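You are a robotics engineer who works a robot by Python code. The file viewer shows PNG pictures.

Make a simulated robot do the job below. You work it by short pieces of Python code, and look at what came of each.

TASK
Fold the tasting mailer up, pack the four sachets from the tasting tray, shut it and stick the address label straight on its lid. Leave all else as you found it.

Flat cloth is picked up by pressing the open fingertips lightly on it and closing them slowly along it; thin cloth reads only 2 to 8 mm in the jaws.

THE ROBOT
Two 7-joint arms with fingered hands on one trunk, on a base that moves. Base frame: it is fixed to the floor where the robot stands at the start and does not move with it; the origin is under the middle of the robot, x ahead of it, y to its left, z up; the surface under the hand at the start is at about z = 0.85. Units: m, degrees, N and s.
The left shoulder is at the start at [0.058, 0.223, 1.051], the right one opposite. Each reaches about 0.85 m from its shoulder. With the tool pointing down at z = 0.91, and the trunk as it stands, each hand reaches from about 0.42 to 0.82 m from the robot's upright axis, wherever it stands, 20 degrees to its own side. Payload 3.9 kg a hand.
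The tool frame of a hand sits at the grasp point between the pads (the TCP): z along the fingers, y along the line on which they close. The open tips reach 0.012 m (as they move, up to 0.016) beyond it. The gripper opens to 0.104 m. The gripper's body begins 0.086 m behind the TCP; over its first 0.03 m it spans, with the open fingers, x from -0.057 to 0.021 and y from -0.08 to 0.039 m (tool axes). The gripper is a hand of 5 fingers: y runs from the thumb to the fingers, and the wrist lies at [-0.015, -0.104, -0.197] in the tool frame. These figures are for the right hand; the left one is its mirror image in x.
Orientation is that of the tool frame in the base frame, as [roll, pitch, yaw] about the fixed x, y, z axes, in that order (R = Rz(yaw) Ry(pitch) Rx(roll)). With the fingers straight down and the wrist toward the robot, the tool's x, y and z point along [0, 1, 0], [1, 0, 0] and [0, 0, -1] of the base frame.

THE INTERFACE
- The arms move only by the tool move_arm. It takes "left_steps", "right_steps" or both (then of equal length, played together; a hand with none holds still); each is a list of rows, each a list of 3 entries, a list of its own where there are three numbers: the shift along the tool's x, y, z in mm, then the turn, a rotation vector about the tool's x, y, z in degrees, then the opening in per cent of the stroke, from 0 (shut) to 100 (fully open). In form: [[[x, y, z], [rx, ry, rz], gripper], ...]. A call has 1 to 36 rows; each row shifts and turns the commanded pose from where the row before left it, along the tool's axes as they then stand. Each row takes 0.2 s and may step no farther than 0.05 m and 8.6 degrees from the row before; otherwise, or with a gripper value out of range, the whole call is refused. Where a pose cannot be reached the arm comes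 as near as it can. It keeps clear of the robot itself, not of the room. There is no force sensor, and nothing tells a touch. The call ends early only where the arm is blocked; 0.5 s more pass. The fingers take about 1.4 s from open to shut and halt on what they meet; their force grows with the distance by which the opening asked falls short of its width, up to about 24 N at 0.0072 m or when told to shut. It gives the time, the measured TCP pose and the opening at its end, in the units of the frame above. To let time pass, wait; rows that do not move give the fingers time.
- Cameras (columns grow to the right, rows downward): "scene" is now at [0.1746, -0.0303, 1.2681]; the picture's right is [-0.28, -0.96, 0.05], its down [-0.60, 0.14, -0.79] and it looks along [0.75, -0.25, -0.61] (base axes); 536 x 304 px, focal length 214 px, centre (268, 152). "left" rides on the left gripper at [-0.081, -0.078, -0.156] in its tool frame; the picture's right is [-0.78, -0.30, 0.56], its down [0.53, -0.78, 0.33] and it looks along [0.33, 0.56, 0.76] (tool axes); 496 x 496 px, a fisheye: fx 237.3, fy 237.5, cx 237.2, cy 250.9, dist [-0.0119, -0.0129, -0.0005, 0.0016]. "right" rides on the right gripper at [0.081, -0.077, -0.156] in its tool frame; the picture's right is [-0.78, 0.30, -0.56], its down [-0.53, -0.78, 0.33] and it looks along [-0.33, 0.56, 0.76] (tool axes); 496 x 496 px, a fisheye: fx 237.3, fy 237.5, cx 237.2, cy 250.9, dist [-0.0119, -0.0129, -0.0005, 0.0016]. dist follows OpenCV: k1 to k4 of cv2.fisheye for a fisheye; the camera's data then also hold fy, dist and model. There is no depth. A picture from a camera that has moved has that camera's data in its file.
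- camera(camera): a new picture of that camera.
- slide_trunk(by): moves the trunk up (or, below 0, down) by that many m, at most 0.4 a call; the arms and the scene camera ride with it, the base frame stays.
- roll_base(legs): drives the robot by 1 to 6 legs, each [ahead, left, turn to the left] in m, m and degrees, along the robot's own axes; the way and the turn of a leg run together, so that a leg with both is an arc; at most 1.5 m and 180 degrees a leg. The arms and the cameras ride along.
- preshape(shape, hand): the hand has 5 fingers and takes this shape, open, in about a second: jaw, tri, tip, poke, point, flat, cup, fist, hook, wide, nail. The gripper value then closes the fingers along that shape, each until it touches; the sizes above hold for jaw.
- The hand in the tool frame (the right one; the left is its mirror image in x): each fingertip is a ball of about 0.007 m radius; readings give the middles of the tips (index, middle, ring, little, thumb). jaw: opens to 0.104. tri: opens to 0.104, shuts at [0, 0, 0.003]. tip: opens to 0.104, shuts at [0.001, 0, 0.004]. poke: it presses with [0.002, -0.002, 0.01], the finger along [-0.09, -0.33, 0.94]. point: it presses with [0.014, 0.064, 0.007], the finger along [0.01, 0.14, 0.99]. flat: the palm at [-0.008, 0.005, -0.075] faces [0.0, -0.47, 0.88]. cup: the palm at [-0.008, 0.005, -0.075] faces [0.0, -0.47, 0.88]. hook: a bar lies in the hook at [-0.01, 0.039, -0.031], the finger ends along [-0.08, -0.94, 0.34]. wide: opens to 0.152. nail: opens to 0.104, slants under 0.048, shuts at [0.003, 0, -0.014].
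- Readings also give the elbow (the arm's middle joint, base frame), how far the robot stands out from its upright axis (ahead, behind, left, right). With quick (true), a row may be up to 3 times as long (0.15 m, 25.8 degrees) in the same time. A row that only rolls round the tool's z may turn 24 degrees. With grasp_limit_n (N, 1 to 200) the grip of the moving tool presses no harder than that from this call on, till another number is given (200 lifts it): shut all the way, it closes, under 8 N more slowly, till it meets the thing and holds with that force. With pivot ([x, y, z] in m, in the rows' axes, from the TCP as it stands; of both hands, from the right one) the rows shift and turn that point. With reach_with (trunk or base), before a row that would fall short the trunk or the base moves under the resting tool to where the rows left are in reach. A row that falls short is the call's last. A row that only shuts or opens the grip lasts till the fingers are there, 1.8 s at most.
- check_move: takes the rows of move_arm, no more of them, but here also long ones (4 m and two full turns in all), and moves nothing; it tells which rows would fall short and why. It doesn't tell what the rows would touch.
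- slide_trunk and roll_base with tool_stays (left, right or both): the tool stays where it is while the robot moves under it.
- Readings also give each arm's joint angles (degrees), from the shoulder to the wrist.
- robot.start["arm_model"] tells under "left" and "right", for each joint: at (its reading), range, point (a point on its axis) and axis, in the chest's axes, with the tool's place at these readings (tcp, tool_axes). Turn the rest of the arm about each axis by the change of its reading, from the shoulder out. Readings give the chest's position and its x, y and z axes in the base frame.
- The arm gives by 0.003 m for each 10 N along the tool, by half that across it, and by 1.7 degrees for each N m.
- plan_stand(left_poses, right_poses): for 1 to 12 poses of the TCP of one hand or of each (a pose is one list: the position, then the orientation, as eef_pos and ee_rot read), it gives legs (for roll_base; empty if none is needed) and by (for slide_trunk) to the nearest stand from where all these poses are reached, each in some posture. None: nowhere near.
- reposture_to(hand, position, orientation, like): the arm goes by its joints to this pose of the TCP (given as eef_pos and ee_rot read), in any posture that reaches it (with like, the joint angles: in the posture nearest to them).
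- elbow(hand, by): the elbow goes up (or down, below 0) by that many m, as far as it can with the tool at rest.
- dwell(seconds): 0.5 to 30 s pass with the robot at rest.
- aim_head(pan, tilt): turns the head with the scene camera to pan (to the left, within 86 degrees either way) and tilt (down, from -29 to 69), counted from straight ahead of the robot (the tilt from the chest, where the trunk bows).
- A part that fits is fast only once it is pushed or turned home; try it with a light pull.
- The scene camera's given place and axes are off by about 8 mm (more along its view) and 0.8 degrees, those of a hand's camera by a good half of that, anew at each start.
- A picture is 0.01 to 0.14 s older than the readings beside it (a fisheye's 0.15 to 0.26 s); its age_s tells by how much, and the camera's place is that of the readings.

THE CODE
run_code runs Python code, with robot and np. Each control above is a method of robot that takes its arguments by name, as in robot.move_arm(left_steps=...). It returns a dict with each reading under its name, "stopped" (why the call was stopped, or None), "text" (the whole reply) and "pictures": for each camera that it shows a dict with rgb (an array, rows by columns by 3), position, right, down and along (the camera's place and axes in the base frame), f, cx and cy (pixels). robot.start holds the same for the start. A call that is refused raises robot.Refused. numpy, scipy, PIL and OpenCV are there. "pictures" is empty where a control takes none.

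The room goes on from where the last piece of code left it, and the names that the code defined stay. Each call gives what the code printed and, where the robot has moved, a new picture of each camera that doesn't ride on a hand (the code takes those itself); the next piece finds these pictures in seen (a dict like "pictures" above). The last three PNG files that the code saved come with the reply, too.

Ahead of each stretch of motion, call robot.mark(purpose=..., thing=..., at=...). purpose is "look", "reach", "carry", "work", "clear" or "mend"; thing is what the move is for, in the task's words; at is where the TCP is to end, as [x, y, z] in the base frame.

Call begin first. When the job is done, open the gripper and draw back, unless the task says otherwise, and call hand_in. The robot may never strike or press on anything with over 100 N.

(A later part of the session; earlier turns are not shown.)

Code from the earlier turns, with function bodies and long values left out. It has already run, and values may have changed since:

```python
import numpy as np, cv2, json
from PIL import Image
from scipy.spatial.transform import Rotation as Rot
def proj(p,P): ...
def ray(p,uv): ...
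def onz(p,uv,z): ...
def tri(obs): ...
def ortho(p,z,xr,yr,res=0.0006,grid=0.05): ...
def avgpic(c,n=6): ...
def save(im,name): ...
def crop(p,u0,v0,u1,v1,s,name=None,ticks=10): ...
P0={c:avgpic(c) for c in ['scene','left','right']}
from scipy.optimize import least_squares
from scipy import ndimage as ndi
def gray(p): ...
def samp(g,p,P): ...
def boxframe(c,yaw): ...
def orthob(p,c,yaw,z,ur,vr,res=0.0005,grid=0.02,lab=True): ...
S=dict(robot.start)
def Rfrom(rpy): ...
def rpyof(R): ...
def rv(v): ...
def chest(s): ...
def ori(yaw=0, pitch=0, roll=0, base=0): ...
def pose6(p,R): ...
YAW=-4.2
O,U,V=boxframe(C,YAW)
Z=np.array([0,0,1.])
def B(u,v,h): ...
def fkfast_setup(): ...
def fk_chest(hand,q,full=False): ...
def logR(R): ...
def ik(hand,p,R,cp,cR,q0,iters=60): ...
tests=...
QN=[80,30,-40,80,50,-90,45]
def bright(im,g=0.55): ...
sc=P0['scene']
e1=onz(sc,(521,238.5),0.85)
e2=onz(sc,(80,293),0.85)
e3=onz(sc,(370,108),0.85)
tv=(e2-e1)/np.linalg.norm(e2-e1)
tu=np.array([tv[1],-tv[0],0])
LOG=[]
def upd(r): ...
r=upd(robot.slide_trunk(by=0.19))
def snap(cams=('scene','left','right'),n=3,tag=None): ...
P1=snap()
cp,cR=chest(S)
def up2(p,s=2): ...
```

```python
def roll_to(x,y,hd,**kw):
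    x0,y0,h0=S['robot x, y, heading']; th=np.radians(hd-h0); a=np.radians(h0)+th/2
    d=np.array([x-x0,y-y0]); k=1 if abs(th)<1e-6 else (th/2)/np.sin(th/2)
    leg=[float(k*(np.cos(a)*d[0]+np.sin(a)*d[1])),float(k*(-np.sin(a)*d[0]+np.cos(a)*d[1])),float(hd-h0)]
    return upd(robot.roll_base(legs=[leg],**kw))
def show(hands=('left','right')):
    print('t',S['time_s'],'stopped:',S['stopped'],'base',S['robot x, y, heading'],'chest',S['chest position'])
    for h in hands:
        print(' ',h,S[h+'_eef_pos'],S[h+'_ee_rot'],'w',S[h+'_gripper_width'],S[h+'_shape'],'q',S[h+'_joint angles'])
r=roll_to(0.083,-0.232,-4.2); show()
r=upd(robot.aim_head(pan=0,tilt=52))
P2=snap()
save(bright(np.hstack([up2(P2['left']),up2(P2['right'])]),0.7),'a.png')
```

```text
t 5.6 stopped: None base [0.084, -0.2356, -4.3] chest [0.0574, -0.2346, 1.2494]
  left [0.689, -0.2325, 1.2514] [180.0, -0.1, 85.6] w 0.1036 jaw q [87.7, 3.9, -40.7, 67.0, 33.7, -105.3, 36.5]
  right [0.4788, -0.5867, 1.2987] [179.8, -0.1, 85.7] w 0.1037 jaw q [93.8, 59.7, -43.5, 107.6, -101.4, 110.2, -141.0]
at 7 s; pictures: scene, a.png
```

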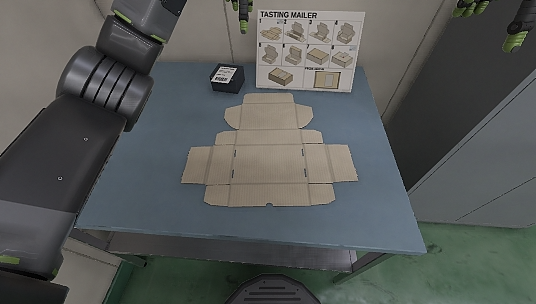

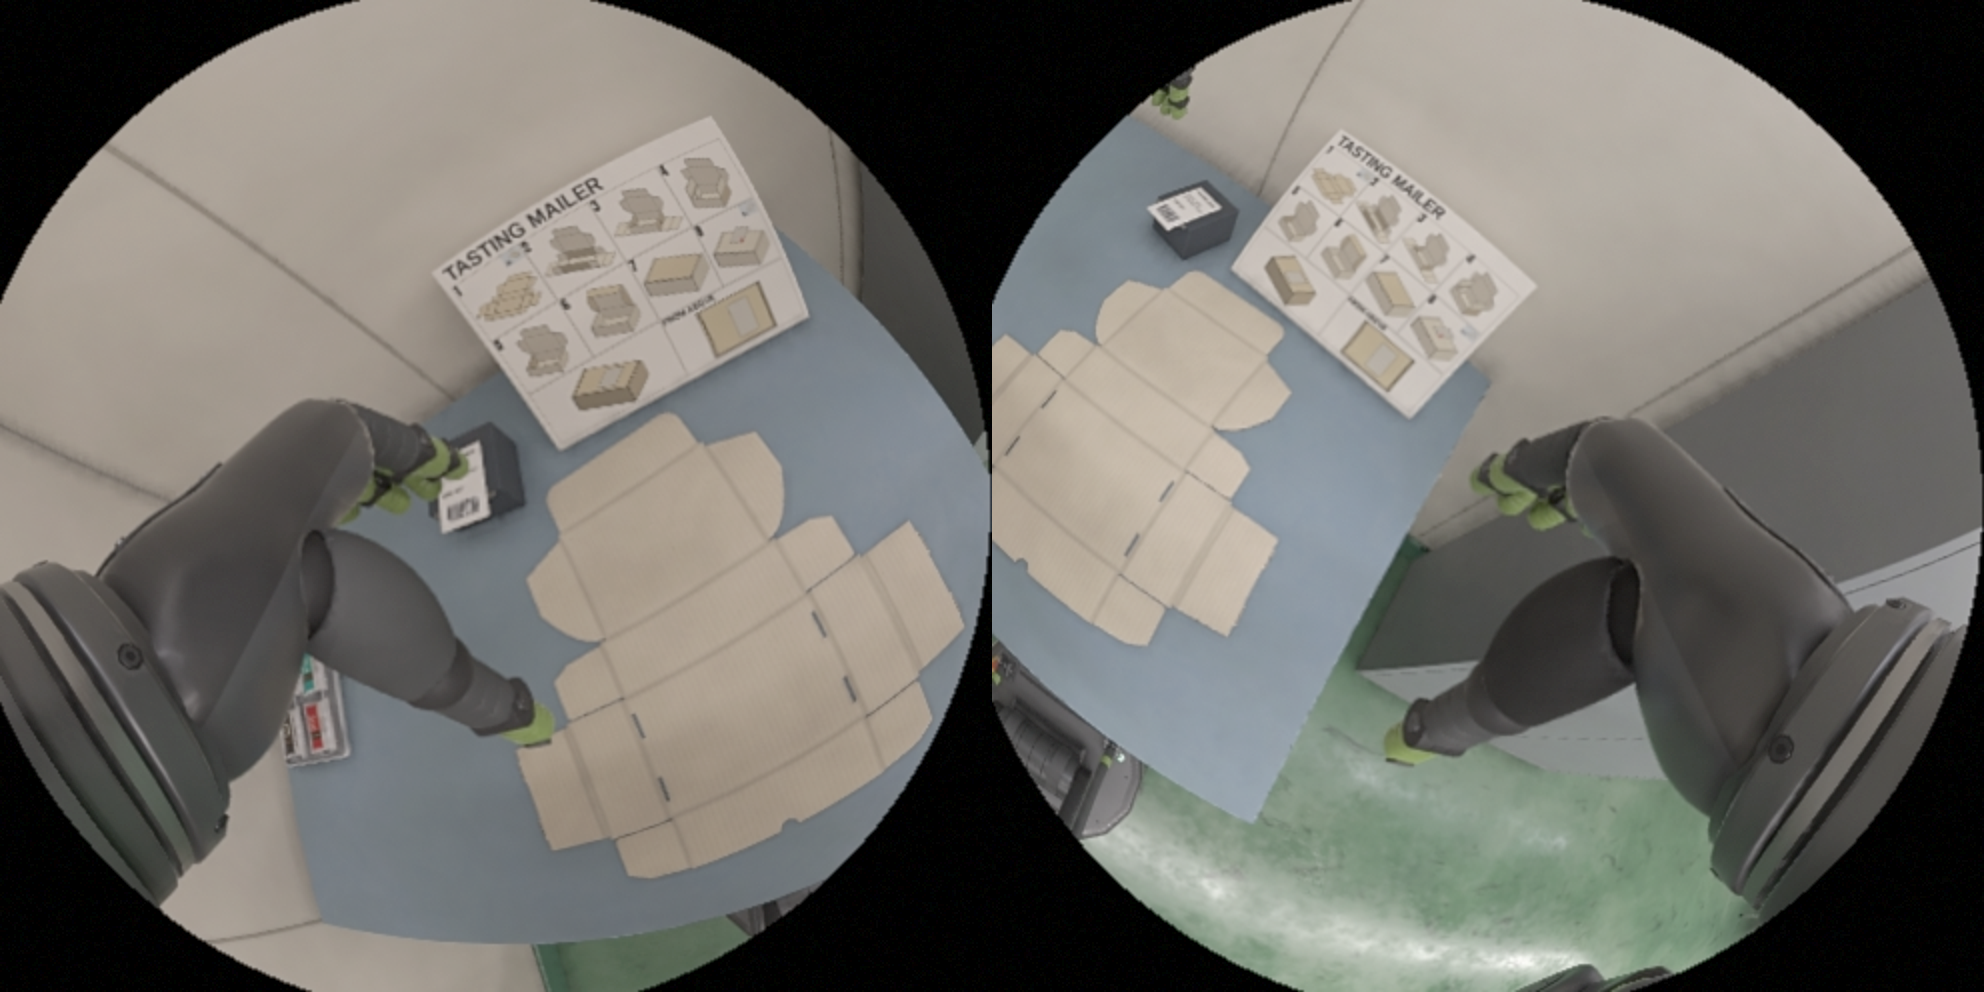

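```python
from scipy.spatial.transform import Slerp
from scipy.interpolate import PchipInterpolator
def meas(h): return np.array(S[h+'_eef_pos']),Rfrom(S[h+'_ee_rot'])
CMD={h:meas(h) for h in('left','right')}; GR={'left':100.,'right':100.}
def resync(*hs):
    for h in (hs or ('left','right')): CMD[h]=meas(h)
def torows(h,poses):
    p,R=CMD[h]; rows=[]
    for (p2,R2,g) in poses:
        d=R.T@(np.asarray(p2)-p)*1000; w=np.degrees(Rot.from_matrix(R.T@R2).as_rotvec())
        rows.append([[float(x) for x in d],[float(x) for x in w],float(g)]); p,R=np.asarray(p2),R2
    return rows
def dense(h,wps,start=None,smooth=True,m=40):
    # wps: list of (p,R,g[,step_mm]) -> dense path with 'cost' (rows) per sample
    p0,R0,g0=start if start is not None else (*CMD[h],GR[h])
    P=[np.array(p0)];Rs=[R0];G=[g0];st=[]
    for w in wps:
        P.append(np.array(w[0]) if w[0] is not None else P[-1]); Rs.append(w[1] if w[1] is not None else Rs[-1]); G.append(w[2] if w[2] is not None else G[-1]); st.append(w[3] if len(w)>3 else 42)
    P=np.array(P); n=len(wps)
    ang=[np.degrees(Rot.from_matrix(Rs[i].T@Rs[i+1]).magnitude()) for i in range(n)]
    cost=[max(np.linalg.norm(P[i+1]-P[i])*1000/st[i],ang[i]/7.6,abs(G[i+1]-G[i])/16,1e-3) for i in range(n)]
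    T=np.r_[0,np.cumsum(cost)]
    fp=PchipInterpolator(T,P) if (smooth and n>1) else (lambda t: np.stack([np.interp(t,T,P[:,k]) for k in range(3)],-1))
    sl=Slerp(T,Rot.from_matrix(np.array(Rs)))
    return T,fp,sl,G
def plan(h,wps,n=None,smooth=True,start=None):
    T,fp,sl,G=dense(h,wps,start,smooth)
    N=n or int(np.ceil(T[-1]-1e-6))
    while True:
        t=np.linspace(0,T[-1],N+1); t[-1]=T[-1]
        P=fp(t); Rr=sl(t); g=np.interp(t,T,G)
        if np.linalg.norm(np.diff(P,axis=0),axis=1).max()<0.0495 and np.degrees((Rr[:-1].inv()*Rr[1:]).magnitude()).max()<8.5: break
        N+=1
    Rm=Rr.as_matrix()
    return [(P[i],Rm[i],g[i]) for i in range(1,N+1)]
def run(left=None,right=None,quiet=False,**kw):
    d={'left':left,'right':right}; d={h:list(v) for h,v in d.items() if v}
    N=max(len(v) for v in d.values())
    for h in d: d[h]+= [d[h][-1]]*(N-len(d[h]))
    for i in range(0,N,36):
        args={h+'_steps':torows(h,v[i:i+36]) for h,v in d.items()}
        r=upd(robot.move_arm(**args,**kw))
        for h,v in d.items():
            e=v[i:i+36][-1]; CMD[h]=(np.array(e[0]),e[1]); GR[h]=e[2]
        if r['stopped']: print('STOPPED',r['text'][:900]); break
    if not quiet:
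        for h in d: err(h)
    return r
def err(h):
    p,R=meas(h); e=(p-CMD[h][0])*1000; w=np.degrees(Rot.from_matrix(R@CMD[h][1].T).as_rotvec())
    print(f'{h}: t={S["time_s"]} box {np.round(toB(p),1)} err(uvz) {np.round([e@U,e@V,e[2]],1)} rot {np.round([w@U,w@V,w[2]],1)} w {S[h+"_gripper_width"]} q {np.round(S[h+"_joint angles"]).astype(int).tolist()}')
def toB(p): d=np.asarray(p)-O; return np.array([d@U,d@V,np.asarray(p)[...,2]-ZT]).T*1000
ZT=0.85
def B(u,v,h): return O+U*u/1000+V*v/1000+Z*(ZT+h/1000)
def ob(yaw=0,pitch=0,roll=0): return ori(yaw,pitch,roll,YAW)
def check(left=None,right=None):
    d={'left':left,'right':right}; d={h:list(v) for h,v in d.items() if v}
    N=max(len(v) for v in d.values())
    for h in d: d[h]+= [d[h][-1]]*(N-len(d[h]))
    idx=list(range(N)) if N<=36 else sorted(set(np.linspace(0,N-1,36).round().astype(int)))
    r=robot.check_move(**{h+'_steps':torows(h,[v[i] for i in idx]) for h,v in d.items()})
    print(r['text'][:900]); return r
def mark(purpose,thing,at): robot.mark(purpose=purpose,thing=thing,at=[round(float(x),4) for x in at])
cp,cR=chest(S)
pR=B(-165,-70,90); RR_=ob(0,15)
q,e,er,m=ik('right',pR,RR_,cp,cR,QN); print(np.round(q),e,m)
pl=plan('left',[(B(-10,62,60),ob(-90),62)]); print(len(pl)); _=check(left=pl)
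```

```text
[  19.   25.  -63.  139.  -19. -102.   60.] 2.0770370905276122e-16 5.000705973164742
12
every row is in reach
left fingertips at the last pose, as now bent (base frame): [[0.556, -0.261, 0.908], [0.573, -0.263, 0.907], [0.59, -0.265, 0.911], [0.605, -0.264, 0.93], [0.57, -0.145, 0.909]]
at 7 s; pictures: scene
```

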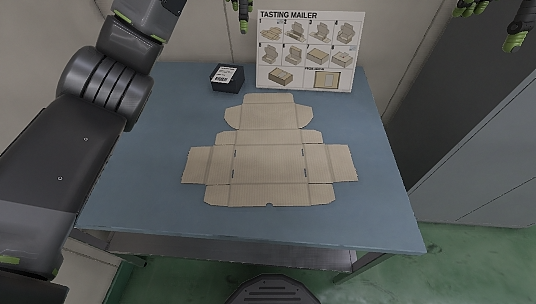

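```python
def repost(h,p,R,like):
    r=upd(robot.reposture_to(hand=h,position=[float(x) for x in p],orientation=[float(x) for x in rpyof(R)],like=[float(x) for x in like]))
    CMD[h]=(np.array(p),R); 
    if r['stopped']: print(r['text'][:800])
    err(h); return r
def shape(h,s):
    r=upd(robot.preshape(shape=s,hand=h)); GR[h]=100.; print(h,s,S[h+'_gripper_width'],S[h+'_fingertips']); return r
pR=B(-150,-70,80); RR_=ob(0,15)
q,e,er,m=ik('right',pR,RR_,cp,cR,QN); print(np.round(q),m)
mark('reach','front wall of the mailer',pR)
repost('right',pR,RR_,q)
shape('right','nail')
mark('reach','base of the mailer',B(-10,62,60))
pl=plan('left',[(B(-10,62,60),ob(-90),62)])
pr=[(*CMD['right'],44.)]
run(left=pl,right=pr)
print(S['left_fingertips'],S['right_fingertips'],S['chest position'])
P3=snap()
save(bright(np.hstack([up2(P3['left']),up2(P3['right'])]),0.7),'a.png')
```

```text
[ 23.  27. -66. 136. -16. -99.  65.] 8.052992237110573
right: t=12.8 box [-149.3  -70.4   79.9] err(uvz) [ 0.7 -0.4 -0.1] rot [0.1 0.  0.3] w 0.1037 q [21, 27, -63, 136, -17, -98, 62]
right nail 0.1037 [[-0.0005, 0.0586, 0.0028], [-0.0097, -0.0036, -0.0463], [-0.0243, -0.0071, -0.0514], [-0.0375, -0.0092, -0.0559], [0.0005, -0.0585, 0.0022]]
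left: t=17.4 box [-9.8 63.6 61.7] err(uvz) [0.2 1.6 1.7] rot [-0.3 -0.1 -0. ] w 0.0656 q [50, 25, -50, 81, 79, -77, -51]
right: t=17.4 box [-149.5  -70.    80.3] err(uvz) [ 0.5 -0.   0.3] rot [0.1 0.  0.3] w 0.0461 q [21, 27, -63, 136, -17, -99, 62]
[[-0.0056, 0.0394, 0.0042], [0.0109, 0.04, 0.004], [0.0268, 0.0396, 0.0], [0.0421, 0.0418, -0.0126], [-0.0003, -0.0396, 0.0027]] [[0.0014, 0.0296, -0.0145], [-0.0083, -0.0042, -0.0474], [-0.0245, -0.0069, -0.0543], [-0.0365, -0.0081, -0.0609], [0.0014, -0.0311, -0.0139]] [0.057, -0.2326, 1.2491]
at 17 s; pictures: scene, a.png
```

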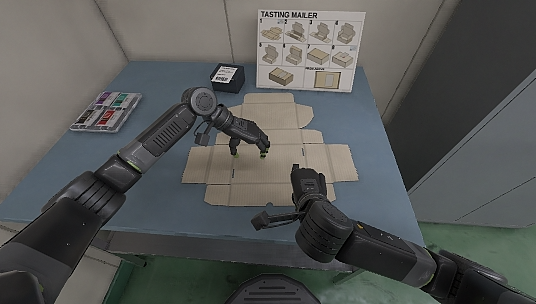

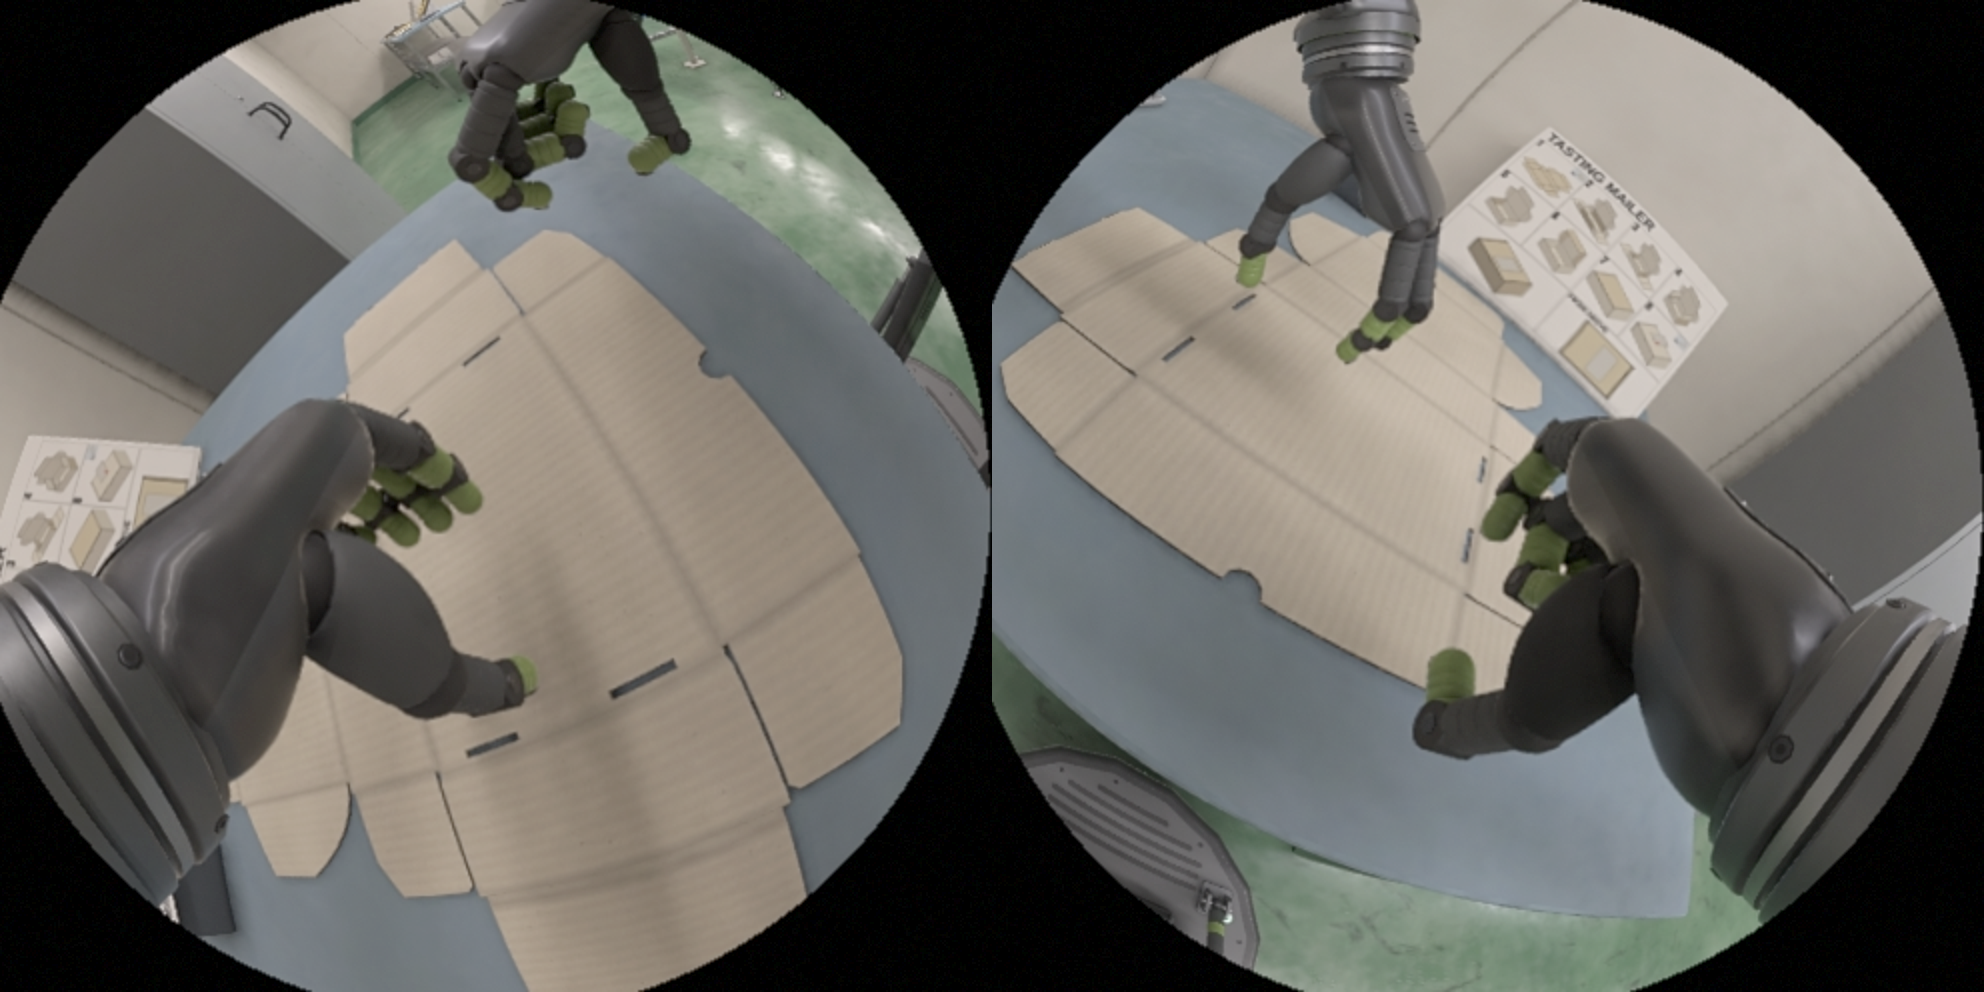

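```python
DIM=dict(a=79.5,b=155.5,c=311.,d=124.,e=120.5,f=112.5,g=204.2,s=117.5)
def segs(D):
    L=[]
    for v in range(-100,101,25):
        L+= [('u','a',-1,v),('u','a',1,v),('u','b',1,v)]
        if abs(v)<90: L+=[('u','c',1,v)]
    for sg in(-1,1):
        for u in(-140,-117,-95,95,117,140): L.append(('v','e',sg,u))
        for u in(-10,10): L.append(('v','d',sg,u))
        for u in(180,205,230,255,280): L.append(('v','f',sg,u))
        for u in(-60,-30,0,30,60): L.append(('v','g',sg,u))
        for u in(-42,42): L.append(('v','s',sg,u))
    return L
CAL={c:np.zeros(6) for c in('scene','left','right')}
def cal(p,x=None):
    x=CAL[p['cam']] if x is None else x
    Rc=np.array([p['right'],p['down'],p['along']]).T
    u_,s_,vt=np.linalg.svd(Rc); Rc=u_@vt
    q=dict(p); q['position']=p['position']+Rc@x[:3]/1000
    R2=Rc@rv(x[3:6]); q['right'],q['down'],q['along']=R2.T
    return q
def bp(X,u,v): # X=(cx,cy,yaw,ztop)
    o,uu,vv=boxframe(X[:2],X[2]); return o+np.asarray(u)[...,None]*uu/1000+np.asarray(v)[...,None]*vv/1000+Z*X[3]
def boardmask(rgb):
    f=rgb.astype(float); return (f[...,0]-f[...,2]>12)&(f[...,0]>90)&(f[...,0]>f[...,1])
def measure_lines(p,X,D,shift=(0,0),half=7):
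    q=cal(p); g=gray(p); bm=boardmask(p['rgb']).astype(np.float32); out=[]
    for ax,k,sg,t in segs(D):
        hf=half+(3 if k=='g' else 0)
        w=np.arange(-hf-5,hf+5.01,0.25); l=np.arange(-9,9.1,1.0)
        W,Ll=np.meshgrid(w,l)
        uu,vv=(sg*D[k]+W,t+Ll) if ax=='u' else (t+Ll,sg*D[k]+W)
        Pw=bp(X,uu+shift[0],vv+shift[1]); uv=proj(q,Pw)
        if uv.min()<3 or uv[...,0].max()>g.shape[1]-4 or uv[...,1].max()>g.shape[0]-4: continue
        mm=ndi.map_coordinates(bm,[uv[...,1],uv[...,0]],order=1)
        if mm.mean()<(0.97 if k!='s' else 0.55) or mm[:,[0,-1]].mean()<0.95: continue
        pr=ndi.map_coordinates(g,[uv[...,1],uv[...,0]],order=3,prefilter=True).mean(0)
        sgm=(4 if k=='g' else 1.5)/0.25
        rsp=ndi.gaussian_filter1d(pr,sgm,order=2,mode='nearest')
        ok=np.abs(w)<=hf
        if k=='d': ok&=(w*sg>-3)
        i=np.argmax(np.where(ok,rsp,-1e9))
        if not ok[i-1] or not ok[i+1]: continue
        dep=(pr[max(i-20,0)]+pr[min(i+20,len(w)-1)])/2-pr[i]
        if dep<2.0: continue
        ww=w[i]+0.25*0.5*(rsp[i-1]-rsp[i+1])/(rsp[i-1]-2*rsp[i]+rsp[i+1])
        u1,v1=(sg*D[k]+ww,t) if ax=='u' else (t,sg*D[k]+ww)
        px=proj(q,bp(X,np.array(u1+shift[0]),np.array(v1+shift[1])))
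        # px per mm across the line
        d1=np.diff(uv[9,[i,i+4]],axis=0)[0]; tl=uv[10,i]-uv[9,i]; tl/=np.linalg.norm(tl)
        out.append((ax,k,sg,px,abs(d1[0]*tl[1]-d1[1]*tl[0]),ww))
    return out
X=np.array([0.572,-0.268,-4.2,0.853])
pp=[L[c] for L in LOG[:4] for c in('scene','left','right')]
for p in pp: p['rgbf']=None
def coarse(p,X):
    q=cal(p); us=np.arange(-200,420,1.); vs=np.arange(-320,320,1.); A,Bv=np.meshgrid(us,vs,indexing='ij')
    uv=proj(q,bp(X,A,Bv)).astype(np.float32); im=cv2.remap(p['rgb'],uv[...,0],uv[...,1],cv2.INTER_LINEAR).astype(float)
    sc_=boardmask(im)*1.0-((im[...,2]-im[...,0]>8)&(im[...,2]>60))*1.0
    T=np.zeros_like(sc_)
    for (u0,u1,v) in[(-80,80,280),(-152,153,196),(150,311,112),(220,283,179),(311,382,107)]: T[(A>u0)&(A<u1)&(abs(Bv)<v)]=1
    T=2*T-1; m=cv2.matchTemplate(sc_.astype(np.float32),T[20:-20,20:-20].astype(np.float32),cv2.TM_CCORR)
    i,j=np.unravel_index(m.argmax(),m.shape); return (i-20,j-20)
OBS=[]
for p in pp:
    sh=coarse(p,X); o=measure_lines(p,X,DIM,sh,half=5); OBS.append(o); print(p['cam'],sh,len(o))
```

```text
scene (np.int64(-3), np.int64(-4)) 70
left (np.int64(5), np.int64(1)) 47
right (np.int64(-4), np.int64(8)) 70
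scene (np.int64(-8), np.int64(-8)) 73
left (np.int64(4), np.int64(-1)) 63
right (np.int64(-6), np.int64(8)) 74
scene (np.int64(-3), np.int64(-6)) 72
left (np.int64(5), np.int64(-2)) 72
right (np.int64(-5), np.int64(6)) 65
scene (np.int64(-2), np.int64(-7)) 52
left (np.int64(-4), np.int64(-6)) 29
right (np.int64(-8), np.int64(8)) 54
at 17 s; pictures: none, as the robot has not moved
```

```python
keys=list(DIM)
def rays(q,uv):
    return np.array([ray(q,x) for x in uv])
def solve(pp,OBS,X0):
    cams=['scene','left','right']; n=len(pp)
    x0=np.r_[X0[0]*1000,X0[1]*1000,X0[2],X0[3]*1000,[DIM[k] for k in keys],np.concatenate([CAL[c] for c in cams]),np.zeros(6*n)]
    loc=[]
    for p,o in zip(pp,OBS):
        q=dict(p); q['right'],q['down'],q['along']=np.eye(3)
        loc.append(rays(q,[t[3] for t in o]) if o else np.zeros((0,3)))
    def f(x):
        Xb=np.array([x[0]/1000,x[1]/1000,x[2],x[3]/1000]); D=dict(zip(keys,x[4:12])); o_,uu,vv=boxframe(Xb[:2],Xb[2]); res=[]
        for i,(p,o) in enumerate(zip(pp,OBS)):
            if not o: continue
            j=cams.index(p['cam']); q=cal(p,x[12+6*j:18+6*j]+x[30+6*i:36+6*i])
            d=loc[i]@np.array([q['right'],q['down'],q['along']]); t=(Xb[3]-q['position'][2])/d[:,2]; P=q['position']+t[:,None]*d-o_
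            a=P@uu*1000; b=P@vv*1000
            r=np.array([((a[m] if t_[0]=='u' else b[m])-t_[2]*D[t_[1]])*t_[4] for m,t_ in enumerate(o)])/0.25
            res.append(np.sign(r)*np.sqrt(2*(np.sqrt(1+r*r)-1)))
        pri=np.r_[x[12:15]/5,x[15:18]/0.5,x[18:21]/3,x[21:24]/0.3,x[24:27]/3,x[27:30]/0.3,(x[30:].reshape(-1,6)/np.array([.6,.6,.6,.08,.08,.08])).ravel()]
        return np.r_[np.concatenate(res),pri]
    s=least_squares(f,x0); x=s.x; cov=np.linalg.inv(s.jac.T@s.jac); sd=np.sqrt(np.diag(cov))
    for j,c in enumerate(cams): CAL[c]=x[12+6*j:18+6*j]; print(c,np.round(CAL[c],2),np.round(sd[12+6*j:18+6*j],2))
    DIM.update(dict(zip(keys,x[4:12]))); print({k:round(v,1) for k,v in DIM.items()})
    print('box',np.round(x[:4],2),np.round(sd[:4],2),'rms',np.sqrt(np.mean(s.fun[:-6*n-18]**2)))
    print('per-picture',np.round(np.abs(x[30:].reshape(-1,6)).max(0),2))
    return np.array([x[0]/1000,x[1]/1000,x[2],x[3]/1000])
X=solve(pp,OBS,X)
OBS=[measure_lines(p,X,DIM,(0,0),half=4) for p in pp]; print([len(o) for o in OBS])
X=solve(pp,OBS,X)
```

```text
scene [ 2.3   5.51  5.92  0.53 -0.64  0.58] [1.34 1.4  1.27 0.07 0.11 0.1 ]
left [-1.08  3.47  3.89 -0.32  0.12 -0.13] [1.   0.83 1.22 0.08 0.09 0.1 ]
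right [ 2.29 -1.15  5.54  0.02  0.2  -0.08] [1.18 1.06 1.17 0.09 0.07 0.09]
{'a': np.float64(79.3), 'b': np.float64(154.4), 'c': np.float64(309.7), 'd': np.float64(123.7), 'e': np.float64(120.3), 'f': np.float64(112.1), 'g': np.float64(204.4), 's': np.float64(117.2)}
box [ 574.19 -266.83   -4.07  851.96] [0.67 0.7  0.11 1.57] rms 0.6873632424857462
per-picture [0.32 0.8  0.51 0.07 0.07 0.08]
[73, 53, 72, 72, 66, 74, 71, 72, 65, 51, 41, 57]
scene [ 1.54  4.88  6.19  0.52 -0.6   0.58] [1.31 1.39 1.26 0.07 0.11 0.1 ]
left [-1.36  3.08  4.25 -0.33  0.1  -0.12] [0.99 0.79 1.21 0.08 0.09 0.1 ]
right [ 2.48 -1.91  5.63 -0.01  0.18 -0.07] [1.18 1.04 1.17 0.09 0.07 0.09]
{'a': np.float64(79.3), 'b': np.float64(154.3), 'c': np.float64(309.5), 'd': np.float64(123.5), 'e': np.float64(120.3), 'f': np.float64(112.0), 'g': np.float64(204.3), 's': np.float64(117.2)}
box [ 574.62 -266.62   -4.1   852.3 ] [0.66 0.69 0.11 1.57] rms 0.7126470615419168
per-picture [0.31 0.73 0.47 0.07 0.07 0.07]
at 17 s; pictures: none, as the robot has not moved
```

```python
C=X[:2].copy(); YAW=X[2]; O,U,V=boxframe(C,YAW); ZT=0.850
def planeview(p,P0_,ex,ey,xr,yr,res=0.2,grid=10,g=0.6):
    q=cal(p); xs=np.arange(xr[0],xr[1],res); ys=np.arange(yr[0],yr[1],res); A,Bv=np.meshgrid(xs,ys)
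    uv=proj(q,P0_+A[...,None]*ex/1000+Bv[...,None]*ey/1000).astype(np.float32)
    im=np.ascontiguousarray(bright(cv2.remap(p['rgb'],uv[...,0],uv[...,1],cv2.INTER_CUBIC),g))
    if grid:
        lab=grid if grid/res>=35 else 2*grid
        for y in np.arange(np.ceil(yr[0]/grid)*grid,yr[1],grid):
            r=int(round((y-yr[0])/res))
            if y%lab==0: cv2.putText(im,f'{y:.0f}',(2,r+4),0,0.4,(255,255,0),1)
            for x in np.arange(np.ceil(xr[0]/grid)*grid,xr[1],grid):
                cv2.drawMarker(im,(int(round((x-xr[0])/res)),r),(255,0,0),cv2.MARKER_CROSS,4,1)
        for x in np.arange(np.ceil(xr[0]/grid)*grid,xr[1],grid):
            if x%lab==0: cv2.putText(im,f'{x:.0f}',(int(round((x-xr[0])/res))-10,12),0,0.4,(255,255,0),1)
    return im
def toolview(L,cam,h,yr=(-100,80),zr=(-130,20),res=0.2,x=0):
    p=np.array(L['S'][h+'_eef_pos']); R=Rfrom(L['S'][h+'_ee_rot'])
    im=planeview(L[cam],p+R[:,0]*x/1000,R[:,1],R[:,2],yr,zr,res)
    for t in np.array(L['S'][h+'_fingertips'])[[0,4]]*1000:
        cv2.circle(im,(int((t[1]-yr[0])/res),int((t[2]-zr[0])/res)),int(7/res),(0,255,255),1)
    print('cam in tool',np.round(R.T@(cal(L[cam])['position']-p)*1000))
    return im
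save(toolview(P3,'left','right',res=0.15),'a.png')
save(toolview(P3,'right','left',yr=(-150,90),zr=(-240,20),res=0.25),'b.png')
```

```text
cam in tool [ 211.   95. -111.]
cam in tool [-249.   55. -147.]
at 17 s; pictures: a.png, b.png
```

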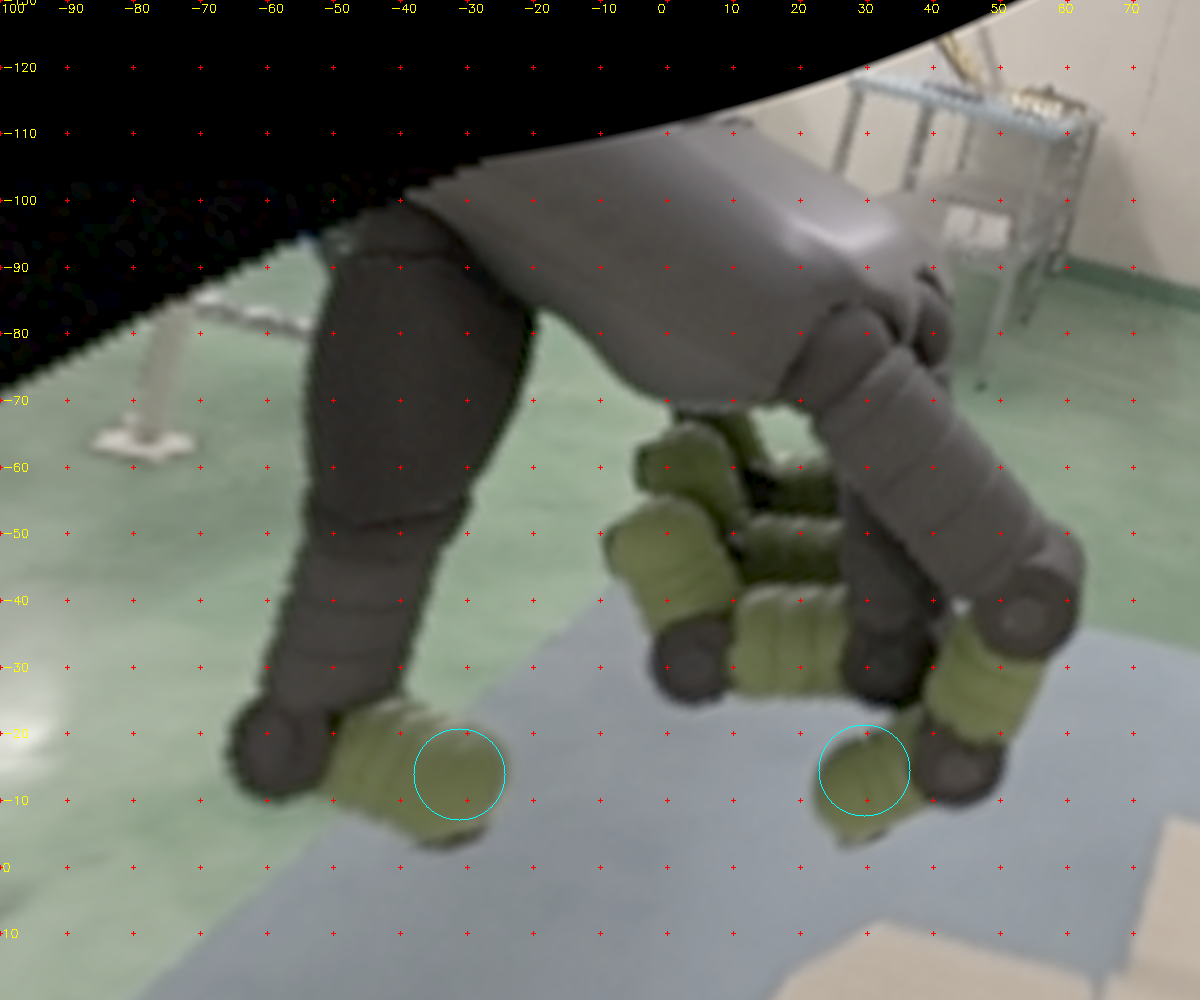

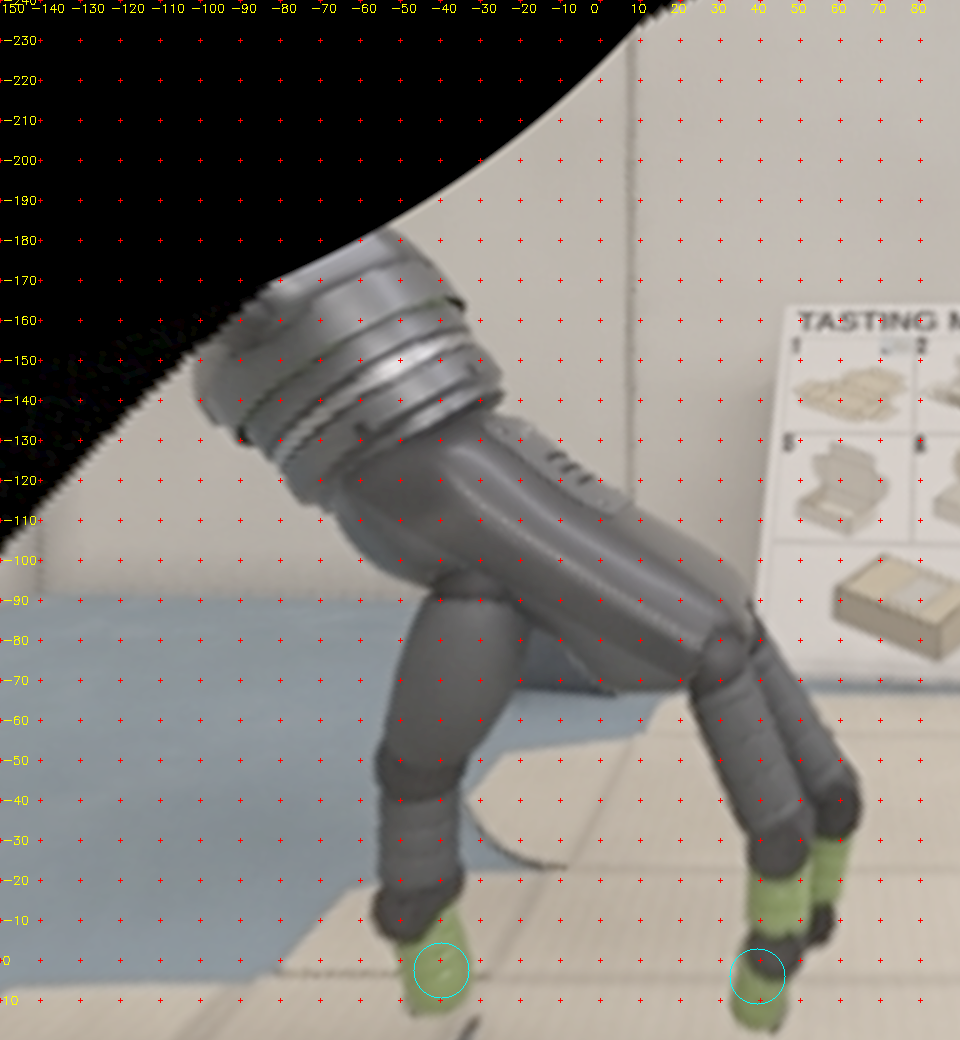

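```python
def at(R,tp,P): return np.asarray(P)-R@np.asarray(tp,float)/1000
NAIL={'right':np.array([1.4,-28.2,-3.5]),'left':np.array([-1.4,-28.2,-3.5])}
def tips(h,idx=(0,4)):
    p,R=meas(h); T=np.array(S[h+'_fingertips'])
    for i in idx: print('   ',h,['idx','mid','ring','lit','thumb'][i],'tool',np.round(T[i]*1000,1),'box',np.round(toB(p+R@T[i]),1))
RS=ob(0,4); RH=ob(-90,1.5)
pl=plan('left',[(B(-10,62,24),RH,62,25),(B(-10,62,12),RH,62,6)])
pr=plan('right',[(at(RS,NAIL['right'],B(-163,-55,12)),RS,44,30),(at(RS,NAIL['right'],B(-163,-55,-0.5)),RS,44,7)])
print(len(pl),len(pr)); 
mark('reach','front wall of the mailer',pr[-1][0])
run(left=pl,right=pr); tips('left',(0,1,2,4)); tips('right')
P4=snap()
save(toolview(P4,'left','right',yr=(-80,70),zr=(-70,30),res=0.125),'a.png')
save(bright(np.hstack([up2(P4['left']),up2(P4['right'])]),0.7),'b.png')
```

```text
4 5
left: t=18.6 box [-9.3 63.5 15.7] err(uvz) [0.7 1.5 3.7] rot [ 0.2 -0.2 -0. ] w 0.0656 q [47, 24, -50, 76, 79, -73, -58]
right: t=18.6 box [-134.3  -57.1   -0.4] err(uvz) [ 0.3 -0.7  1.6] rot [-0.2 -0.1 -0. ] w 0.0461 q [20, 24, -61, 121, -8, -90, 63]
    left idx tool [-5.6 39.4  4.2] box [-14.9  24.   12.4]
    left mid tool [10.9 40.   4. ] box [ 1.6 23.4 12.6]
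    left ring tool [26.8 39.6  0. ] box [17.5 23.9 16.7]
    left thumb tool [ -0.3 -39.6   2.7] box [ -9.6 103.   12.1]
    right idx tool [  1.4  29.6 -14.5] box [-105.8  -55.7   16.2]
    right thumb tool [  1.4 -31.1 -13.9] box [-166.3  -55.7   11.2]
cam in tool [ 200.   60. -163.]
at 19 s; pictures: scene, a.png, b.png
```

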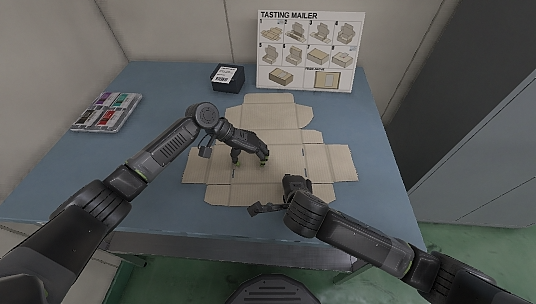

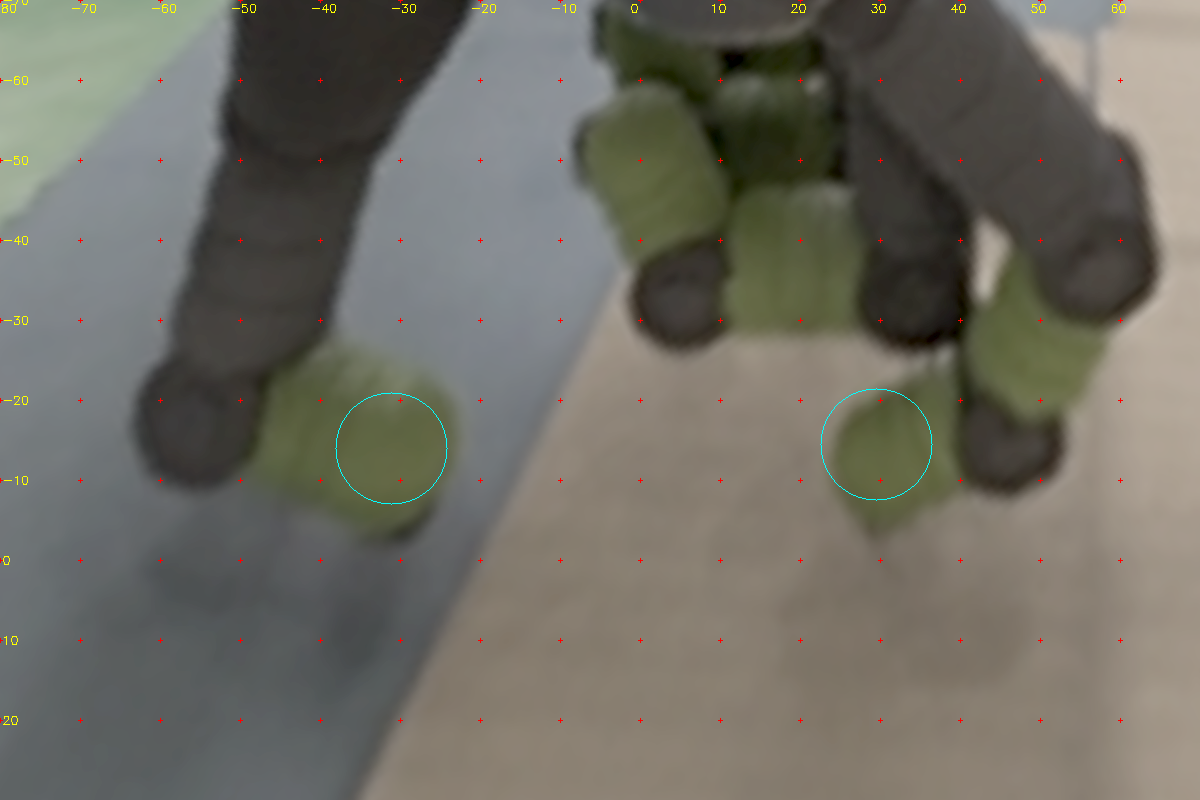

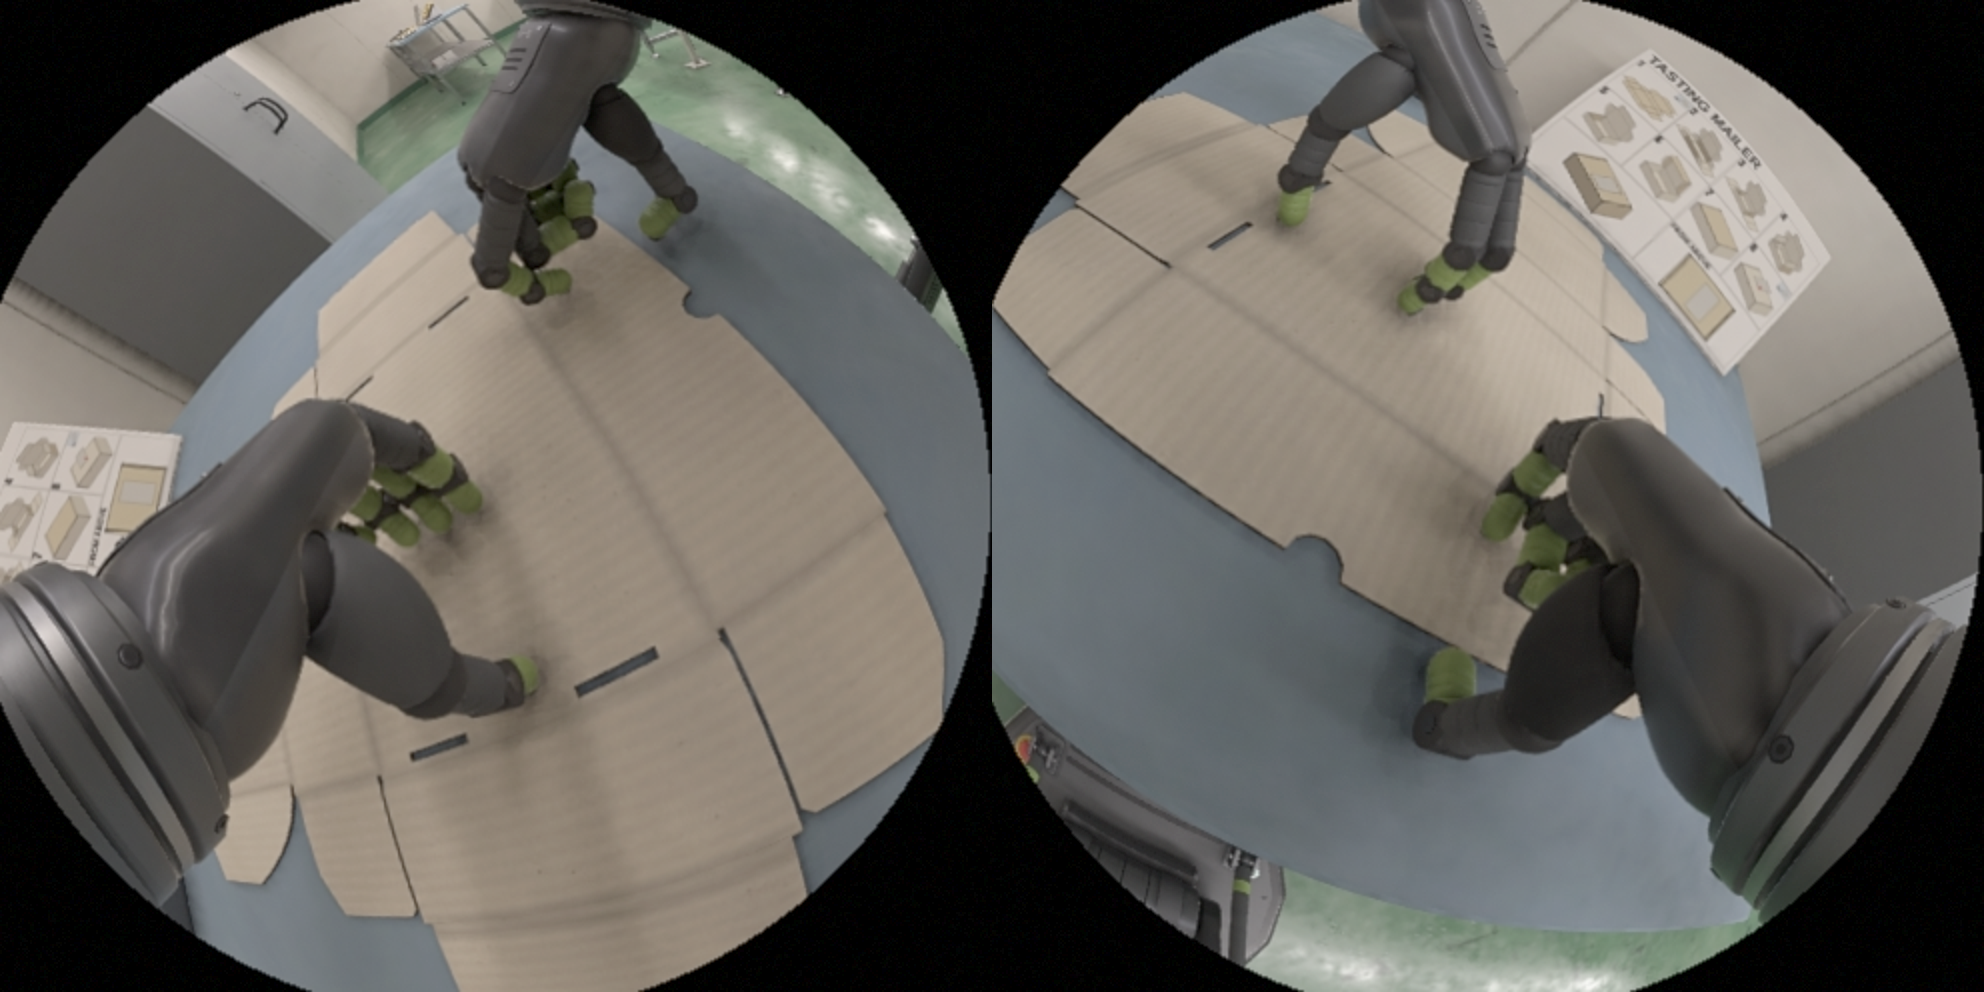

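```python
r=robot.camera(camera='scene'); print(r['text'][:300]); print([k for k in r])
print('cam-derived left tcp', P4['left']['position']-Rfrom(S['left_ee_rot'])@np.array([-0.081,-0.078,-0.156]), S['left_eef_pos'])
print('prev', P3['left']['position']-Rfrom(P3['S']['left_ee_rot'])@np.array([-0.081,-0.078,-0.156]), P3['S']['left_eef_pos'])
print('cam-derived right tcp', P4['right']['position']-Rfrom(S['right_ee_rot'])@np.array([0.081,-0.077,-0.156]), S['right_eef_pos'])
print('prev', P3['right']['position']-Rfrom(P3['S']['right_ee_rot'])@np.array([0.081,-0.077,-0.156]), P3['S']['right_eef_pos'])
print(S['chest position'],P3['S']['chest position'],P2['S']['chest position'])
# ---- box model: flat polygons (u,v mm), hinge tree; sg=+1 left, -1 right
a_,b_,c_=79.3,154.3,309.5
def mir(P,su=1,sv=1): return [(u*su,v*sv) for u,v in P]
PAN={}  # name: (parent, hinge point, hinge axis, polygon)
PAN['base']=(None,None,None,[(-a_,-123.5),(a_,-123.5),(a_,123.5),(-a_,123.5)])
notch=[(-b_+10.5*np.sin(t),10.5*np.cos(t)) for t in np.linspace(0,np.pi,7)]
PAN['F']=('base',(-a_,0),(0,1,0),[(-a_,-120.3),(-a_,120.3),(-b_,120.3)]+notch+[(-b_,-120.3)])
PAN['K']=('base',(a_,0),(0,-1,0),[(a_,-120.3),(a_,120.3),(b_,120.3),(b_,-120.3)])
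PAN['lid']=('K',(b_,0),(0,-1,0),[(b_,-112),(b_,112),(c_,112),(c_,-112)])
PAN['T']=('lid',(c_,0),(0,-1,0),[(c_,-108),(c_,108),(365,107),(376,102),(381,90),(381,-90),(376,-102),(365,-107)])
ear=[(82.3,120.3),(83,193),(86,196),(136.5,196),(149,171),(152.5,120.3)]
dust=[(156,112),(159,122),(169,139),(189,159),(222,179),(282,179),(304,112)]
for nm,sg in(('l',1),('r',-1)):
    PAN['Fe'+nm]=('F',(0,120.3*sg),(sg,0,0),mir(ear,-1,sg))
    PAN['Ke'+nm]=('K',(0,120.3*sg),(sg,0,0),mir(ear,1,sg))
    PAN['D'+nm]=('lid',(0,112*sg),(sg,0,0),mir(dust,1,sg))
    PAN['O'+nm]=('base',(0,123.5*sg),(sg,0,0),mir([(-80.5,123.5),(80.5,123.5),(80.5,200.6),(-80.5,200.6)],1,sg))
    PAN['S'+nm]=('O'+nm,(0,200.6*sg),(sg,0,0),mir([(-77,200.6),(77,200.6),(77,208),(-77,208)],1,sg))
    PAN['I'+nm]=('S'+nm,(0,208*sg),(sg,0,0),mir([(-77,208),(77,208),(74,280.3),(57,280.3),(56,282.3),(28,282.3),(27,280.3),(-27,280.3),(-28,282.3),(-56,282.3),(-57,280.3),(-74,280.3)],1,sg))
ANG={k:0. for k in PAN if k!='base'}
TH=2.0
def pT(name,ang):
    par,hp,ax,_=PAN[name]
    if par is None: return np.eye(3),np.zeros(3)
    Rp,tp=pT(par,ang); R=rv(np.array(ax,float)*ang[name]); h=np.array([hp[0],hp[1],TH/2])
    return Rp@R,Rp@(h-R@h)+tp
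def ppt(name,u,v,w=TH/2,ang=None):
    R,t=pT(name,ang or ANG); return R@np.array([u,v,w],float)+t
def Bw(P): P=np.asarray(P,float); return O+P[...,0:1]*U/1000+P[...,1:2]*V/1000+Z*(ZT+P[...,2:3]/1000)
def overlay(p,ang=None,s=2,box=None,names=None,g=0.7,col=(255,40,40)):
    ang=ang or ANG; q=cal(p); u0,v0,u1,v1=box or (0,0,p['rgb'].shape[1],p['rgb'].shape[0])
    im=np.ascontiguousarray(bright(np.array(Image.fromarray(p['rgb'][v0:v1,u0:u1]).resize(((u1-u0)*s,(v1-v0)*s),Image.BICUBIC)),g))
    for nm in (PAN if names is None else names):
        R,t=pT(nm,ang); poly=np.array([R@np.array([u,v,TH/2])+t for u,v in PAN[nm][3]])
        for i in range(len(poly)):
            A_,B_=poly[i],poly[(i+1)%len(poly)]; n=max(2,int(np.linalg.norm(A_-B_)/5)+1)
            uv=proj(q,Bw(np.linspace(A_,B_,n)))
            for x in uv:
                if abs(x).max()<2000: cv2.circle(im,(int(round((x[0]-u0+0.5)*s-0.5)),int(round((x[1]-v0+0.5)*s-0.5))),1,col,-1)
    return im
save(np.hstack([overlay(P4['left'],s=3,box=(130,80,480,470)),overlay(P4['right'],s=3,box=(0,30,300,420))]),'a.png')
```

```text
taken
['stopped', 'text', 'taken', 'pictures']
cam-derived left tcp [ 0.57040065 -0.20344026  0.86509345] [0.5699, -0.2026, 0.8657]
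prev [ 0.56648085 -0.20465625  0.91065215] [0.5669, -0.2039, 0.9117]
cam-derived right tcp [ 0.43650272 -0.31150347  0.8480882 ] [0.4366, -0.314, 0.8496]
prev [ 0.41769262 -0.32528952  0.92870347] [0.4178, -0.3269, 0.9303]
[0.0561, -0.2316, 1.2498] [0.057, -0.2326, 1.2491] [0.0573, -0.2341, 1.2494]
at 19 s; pictures: a.png
```

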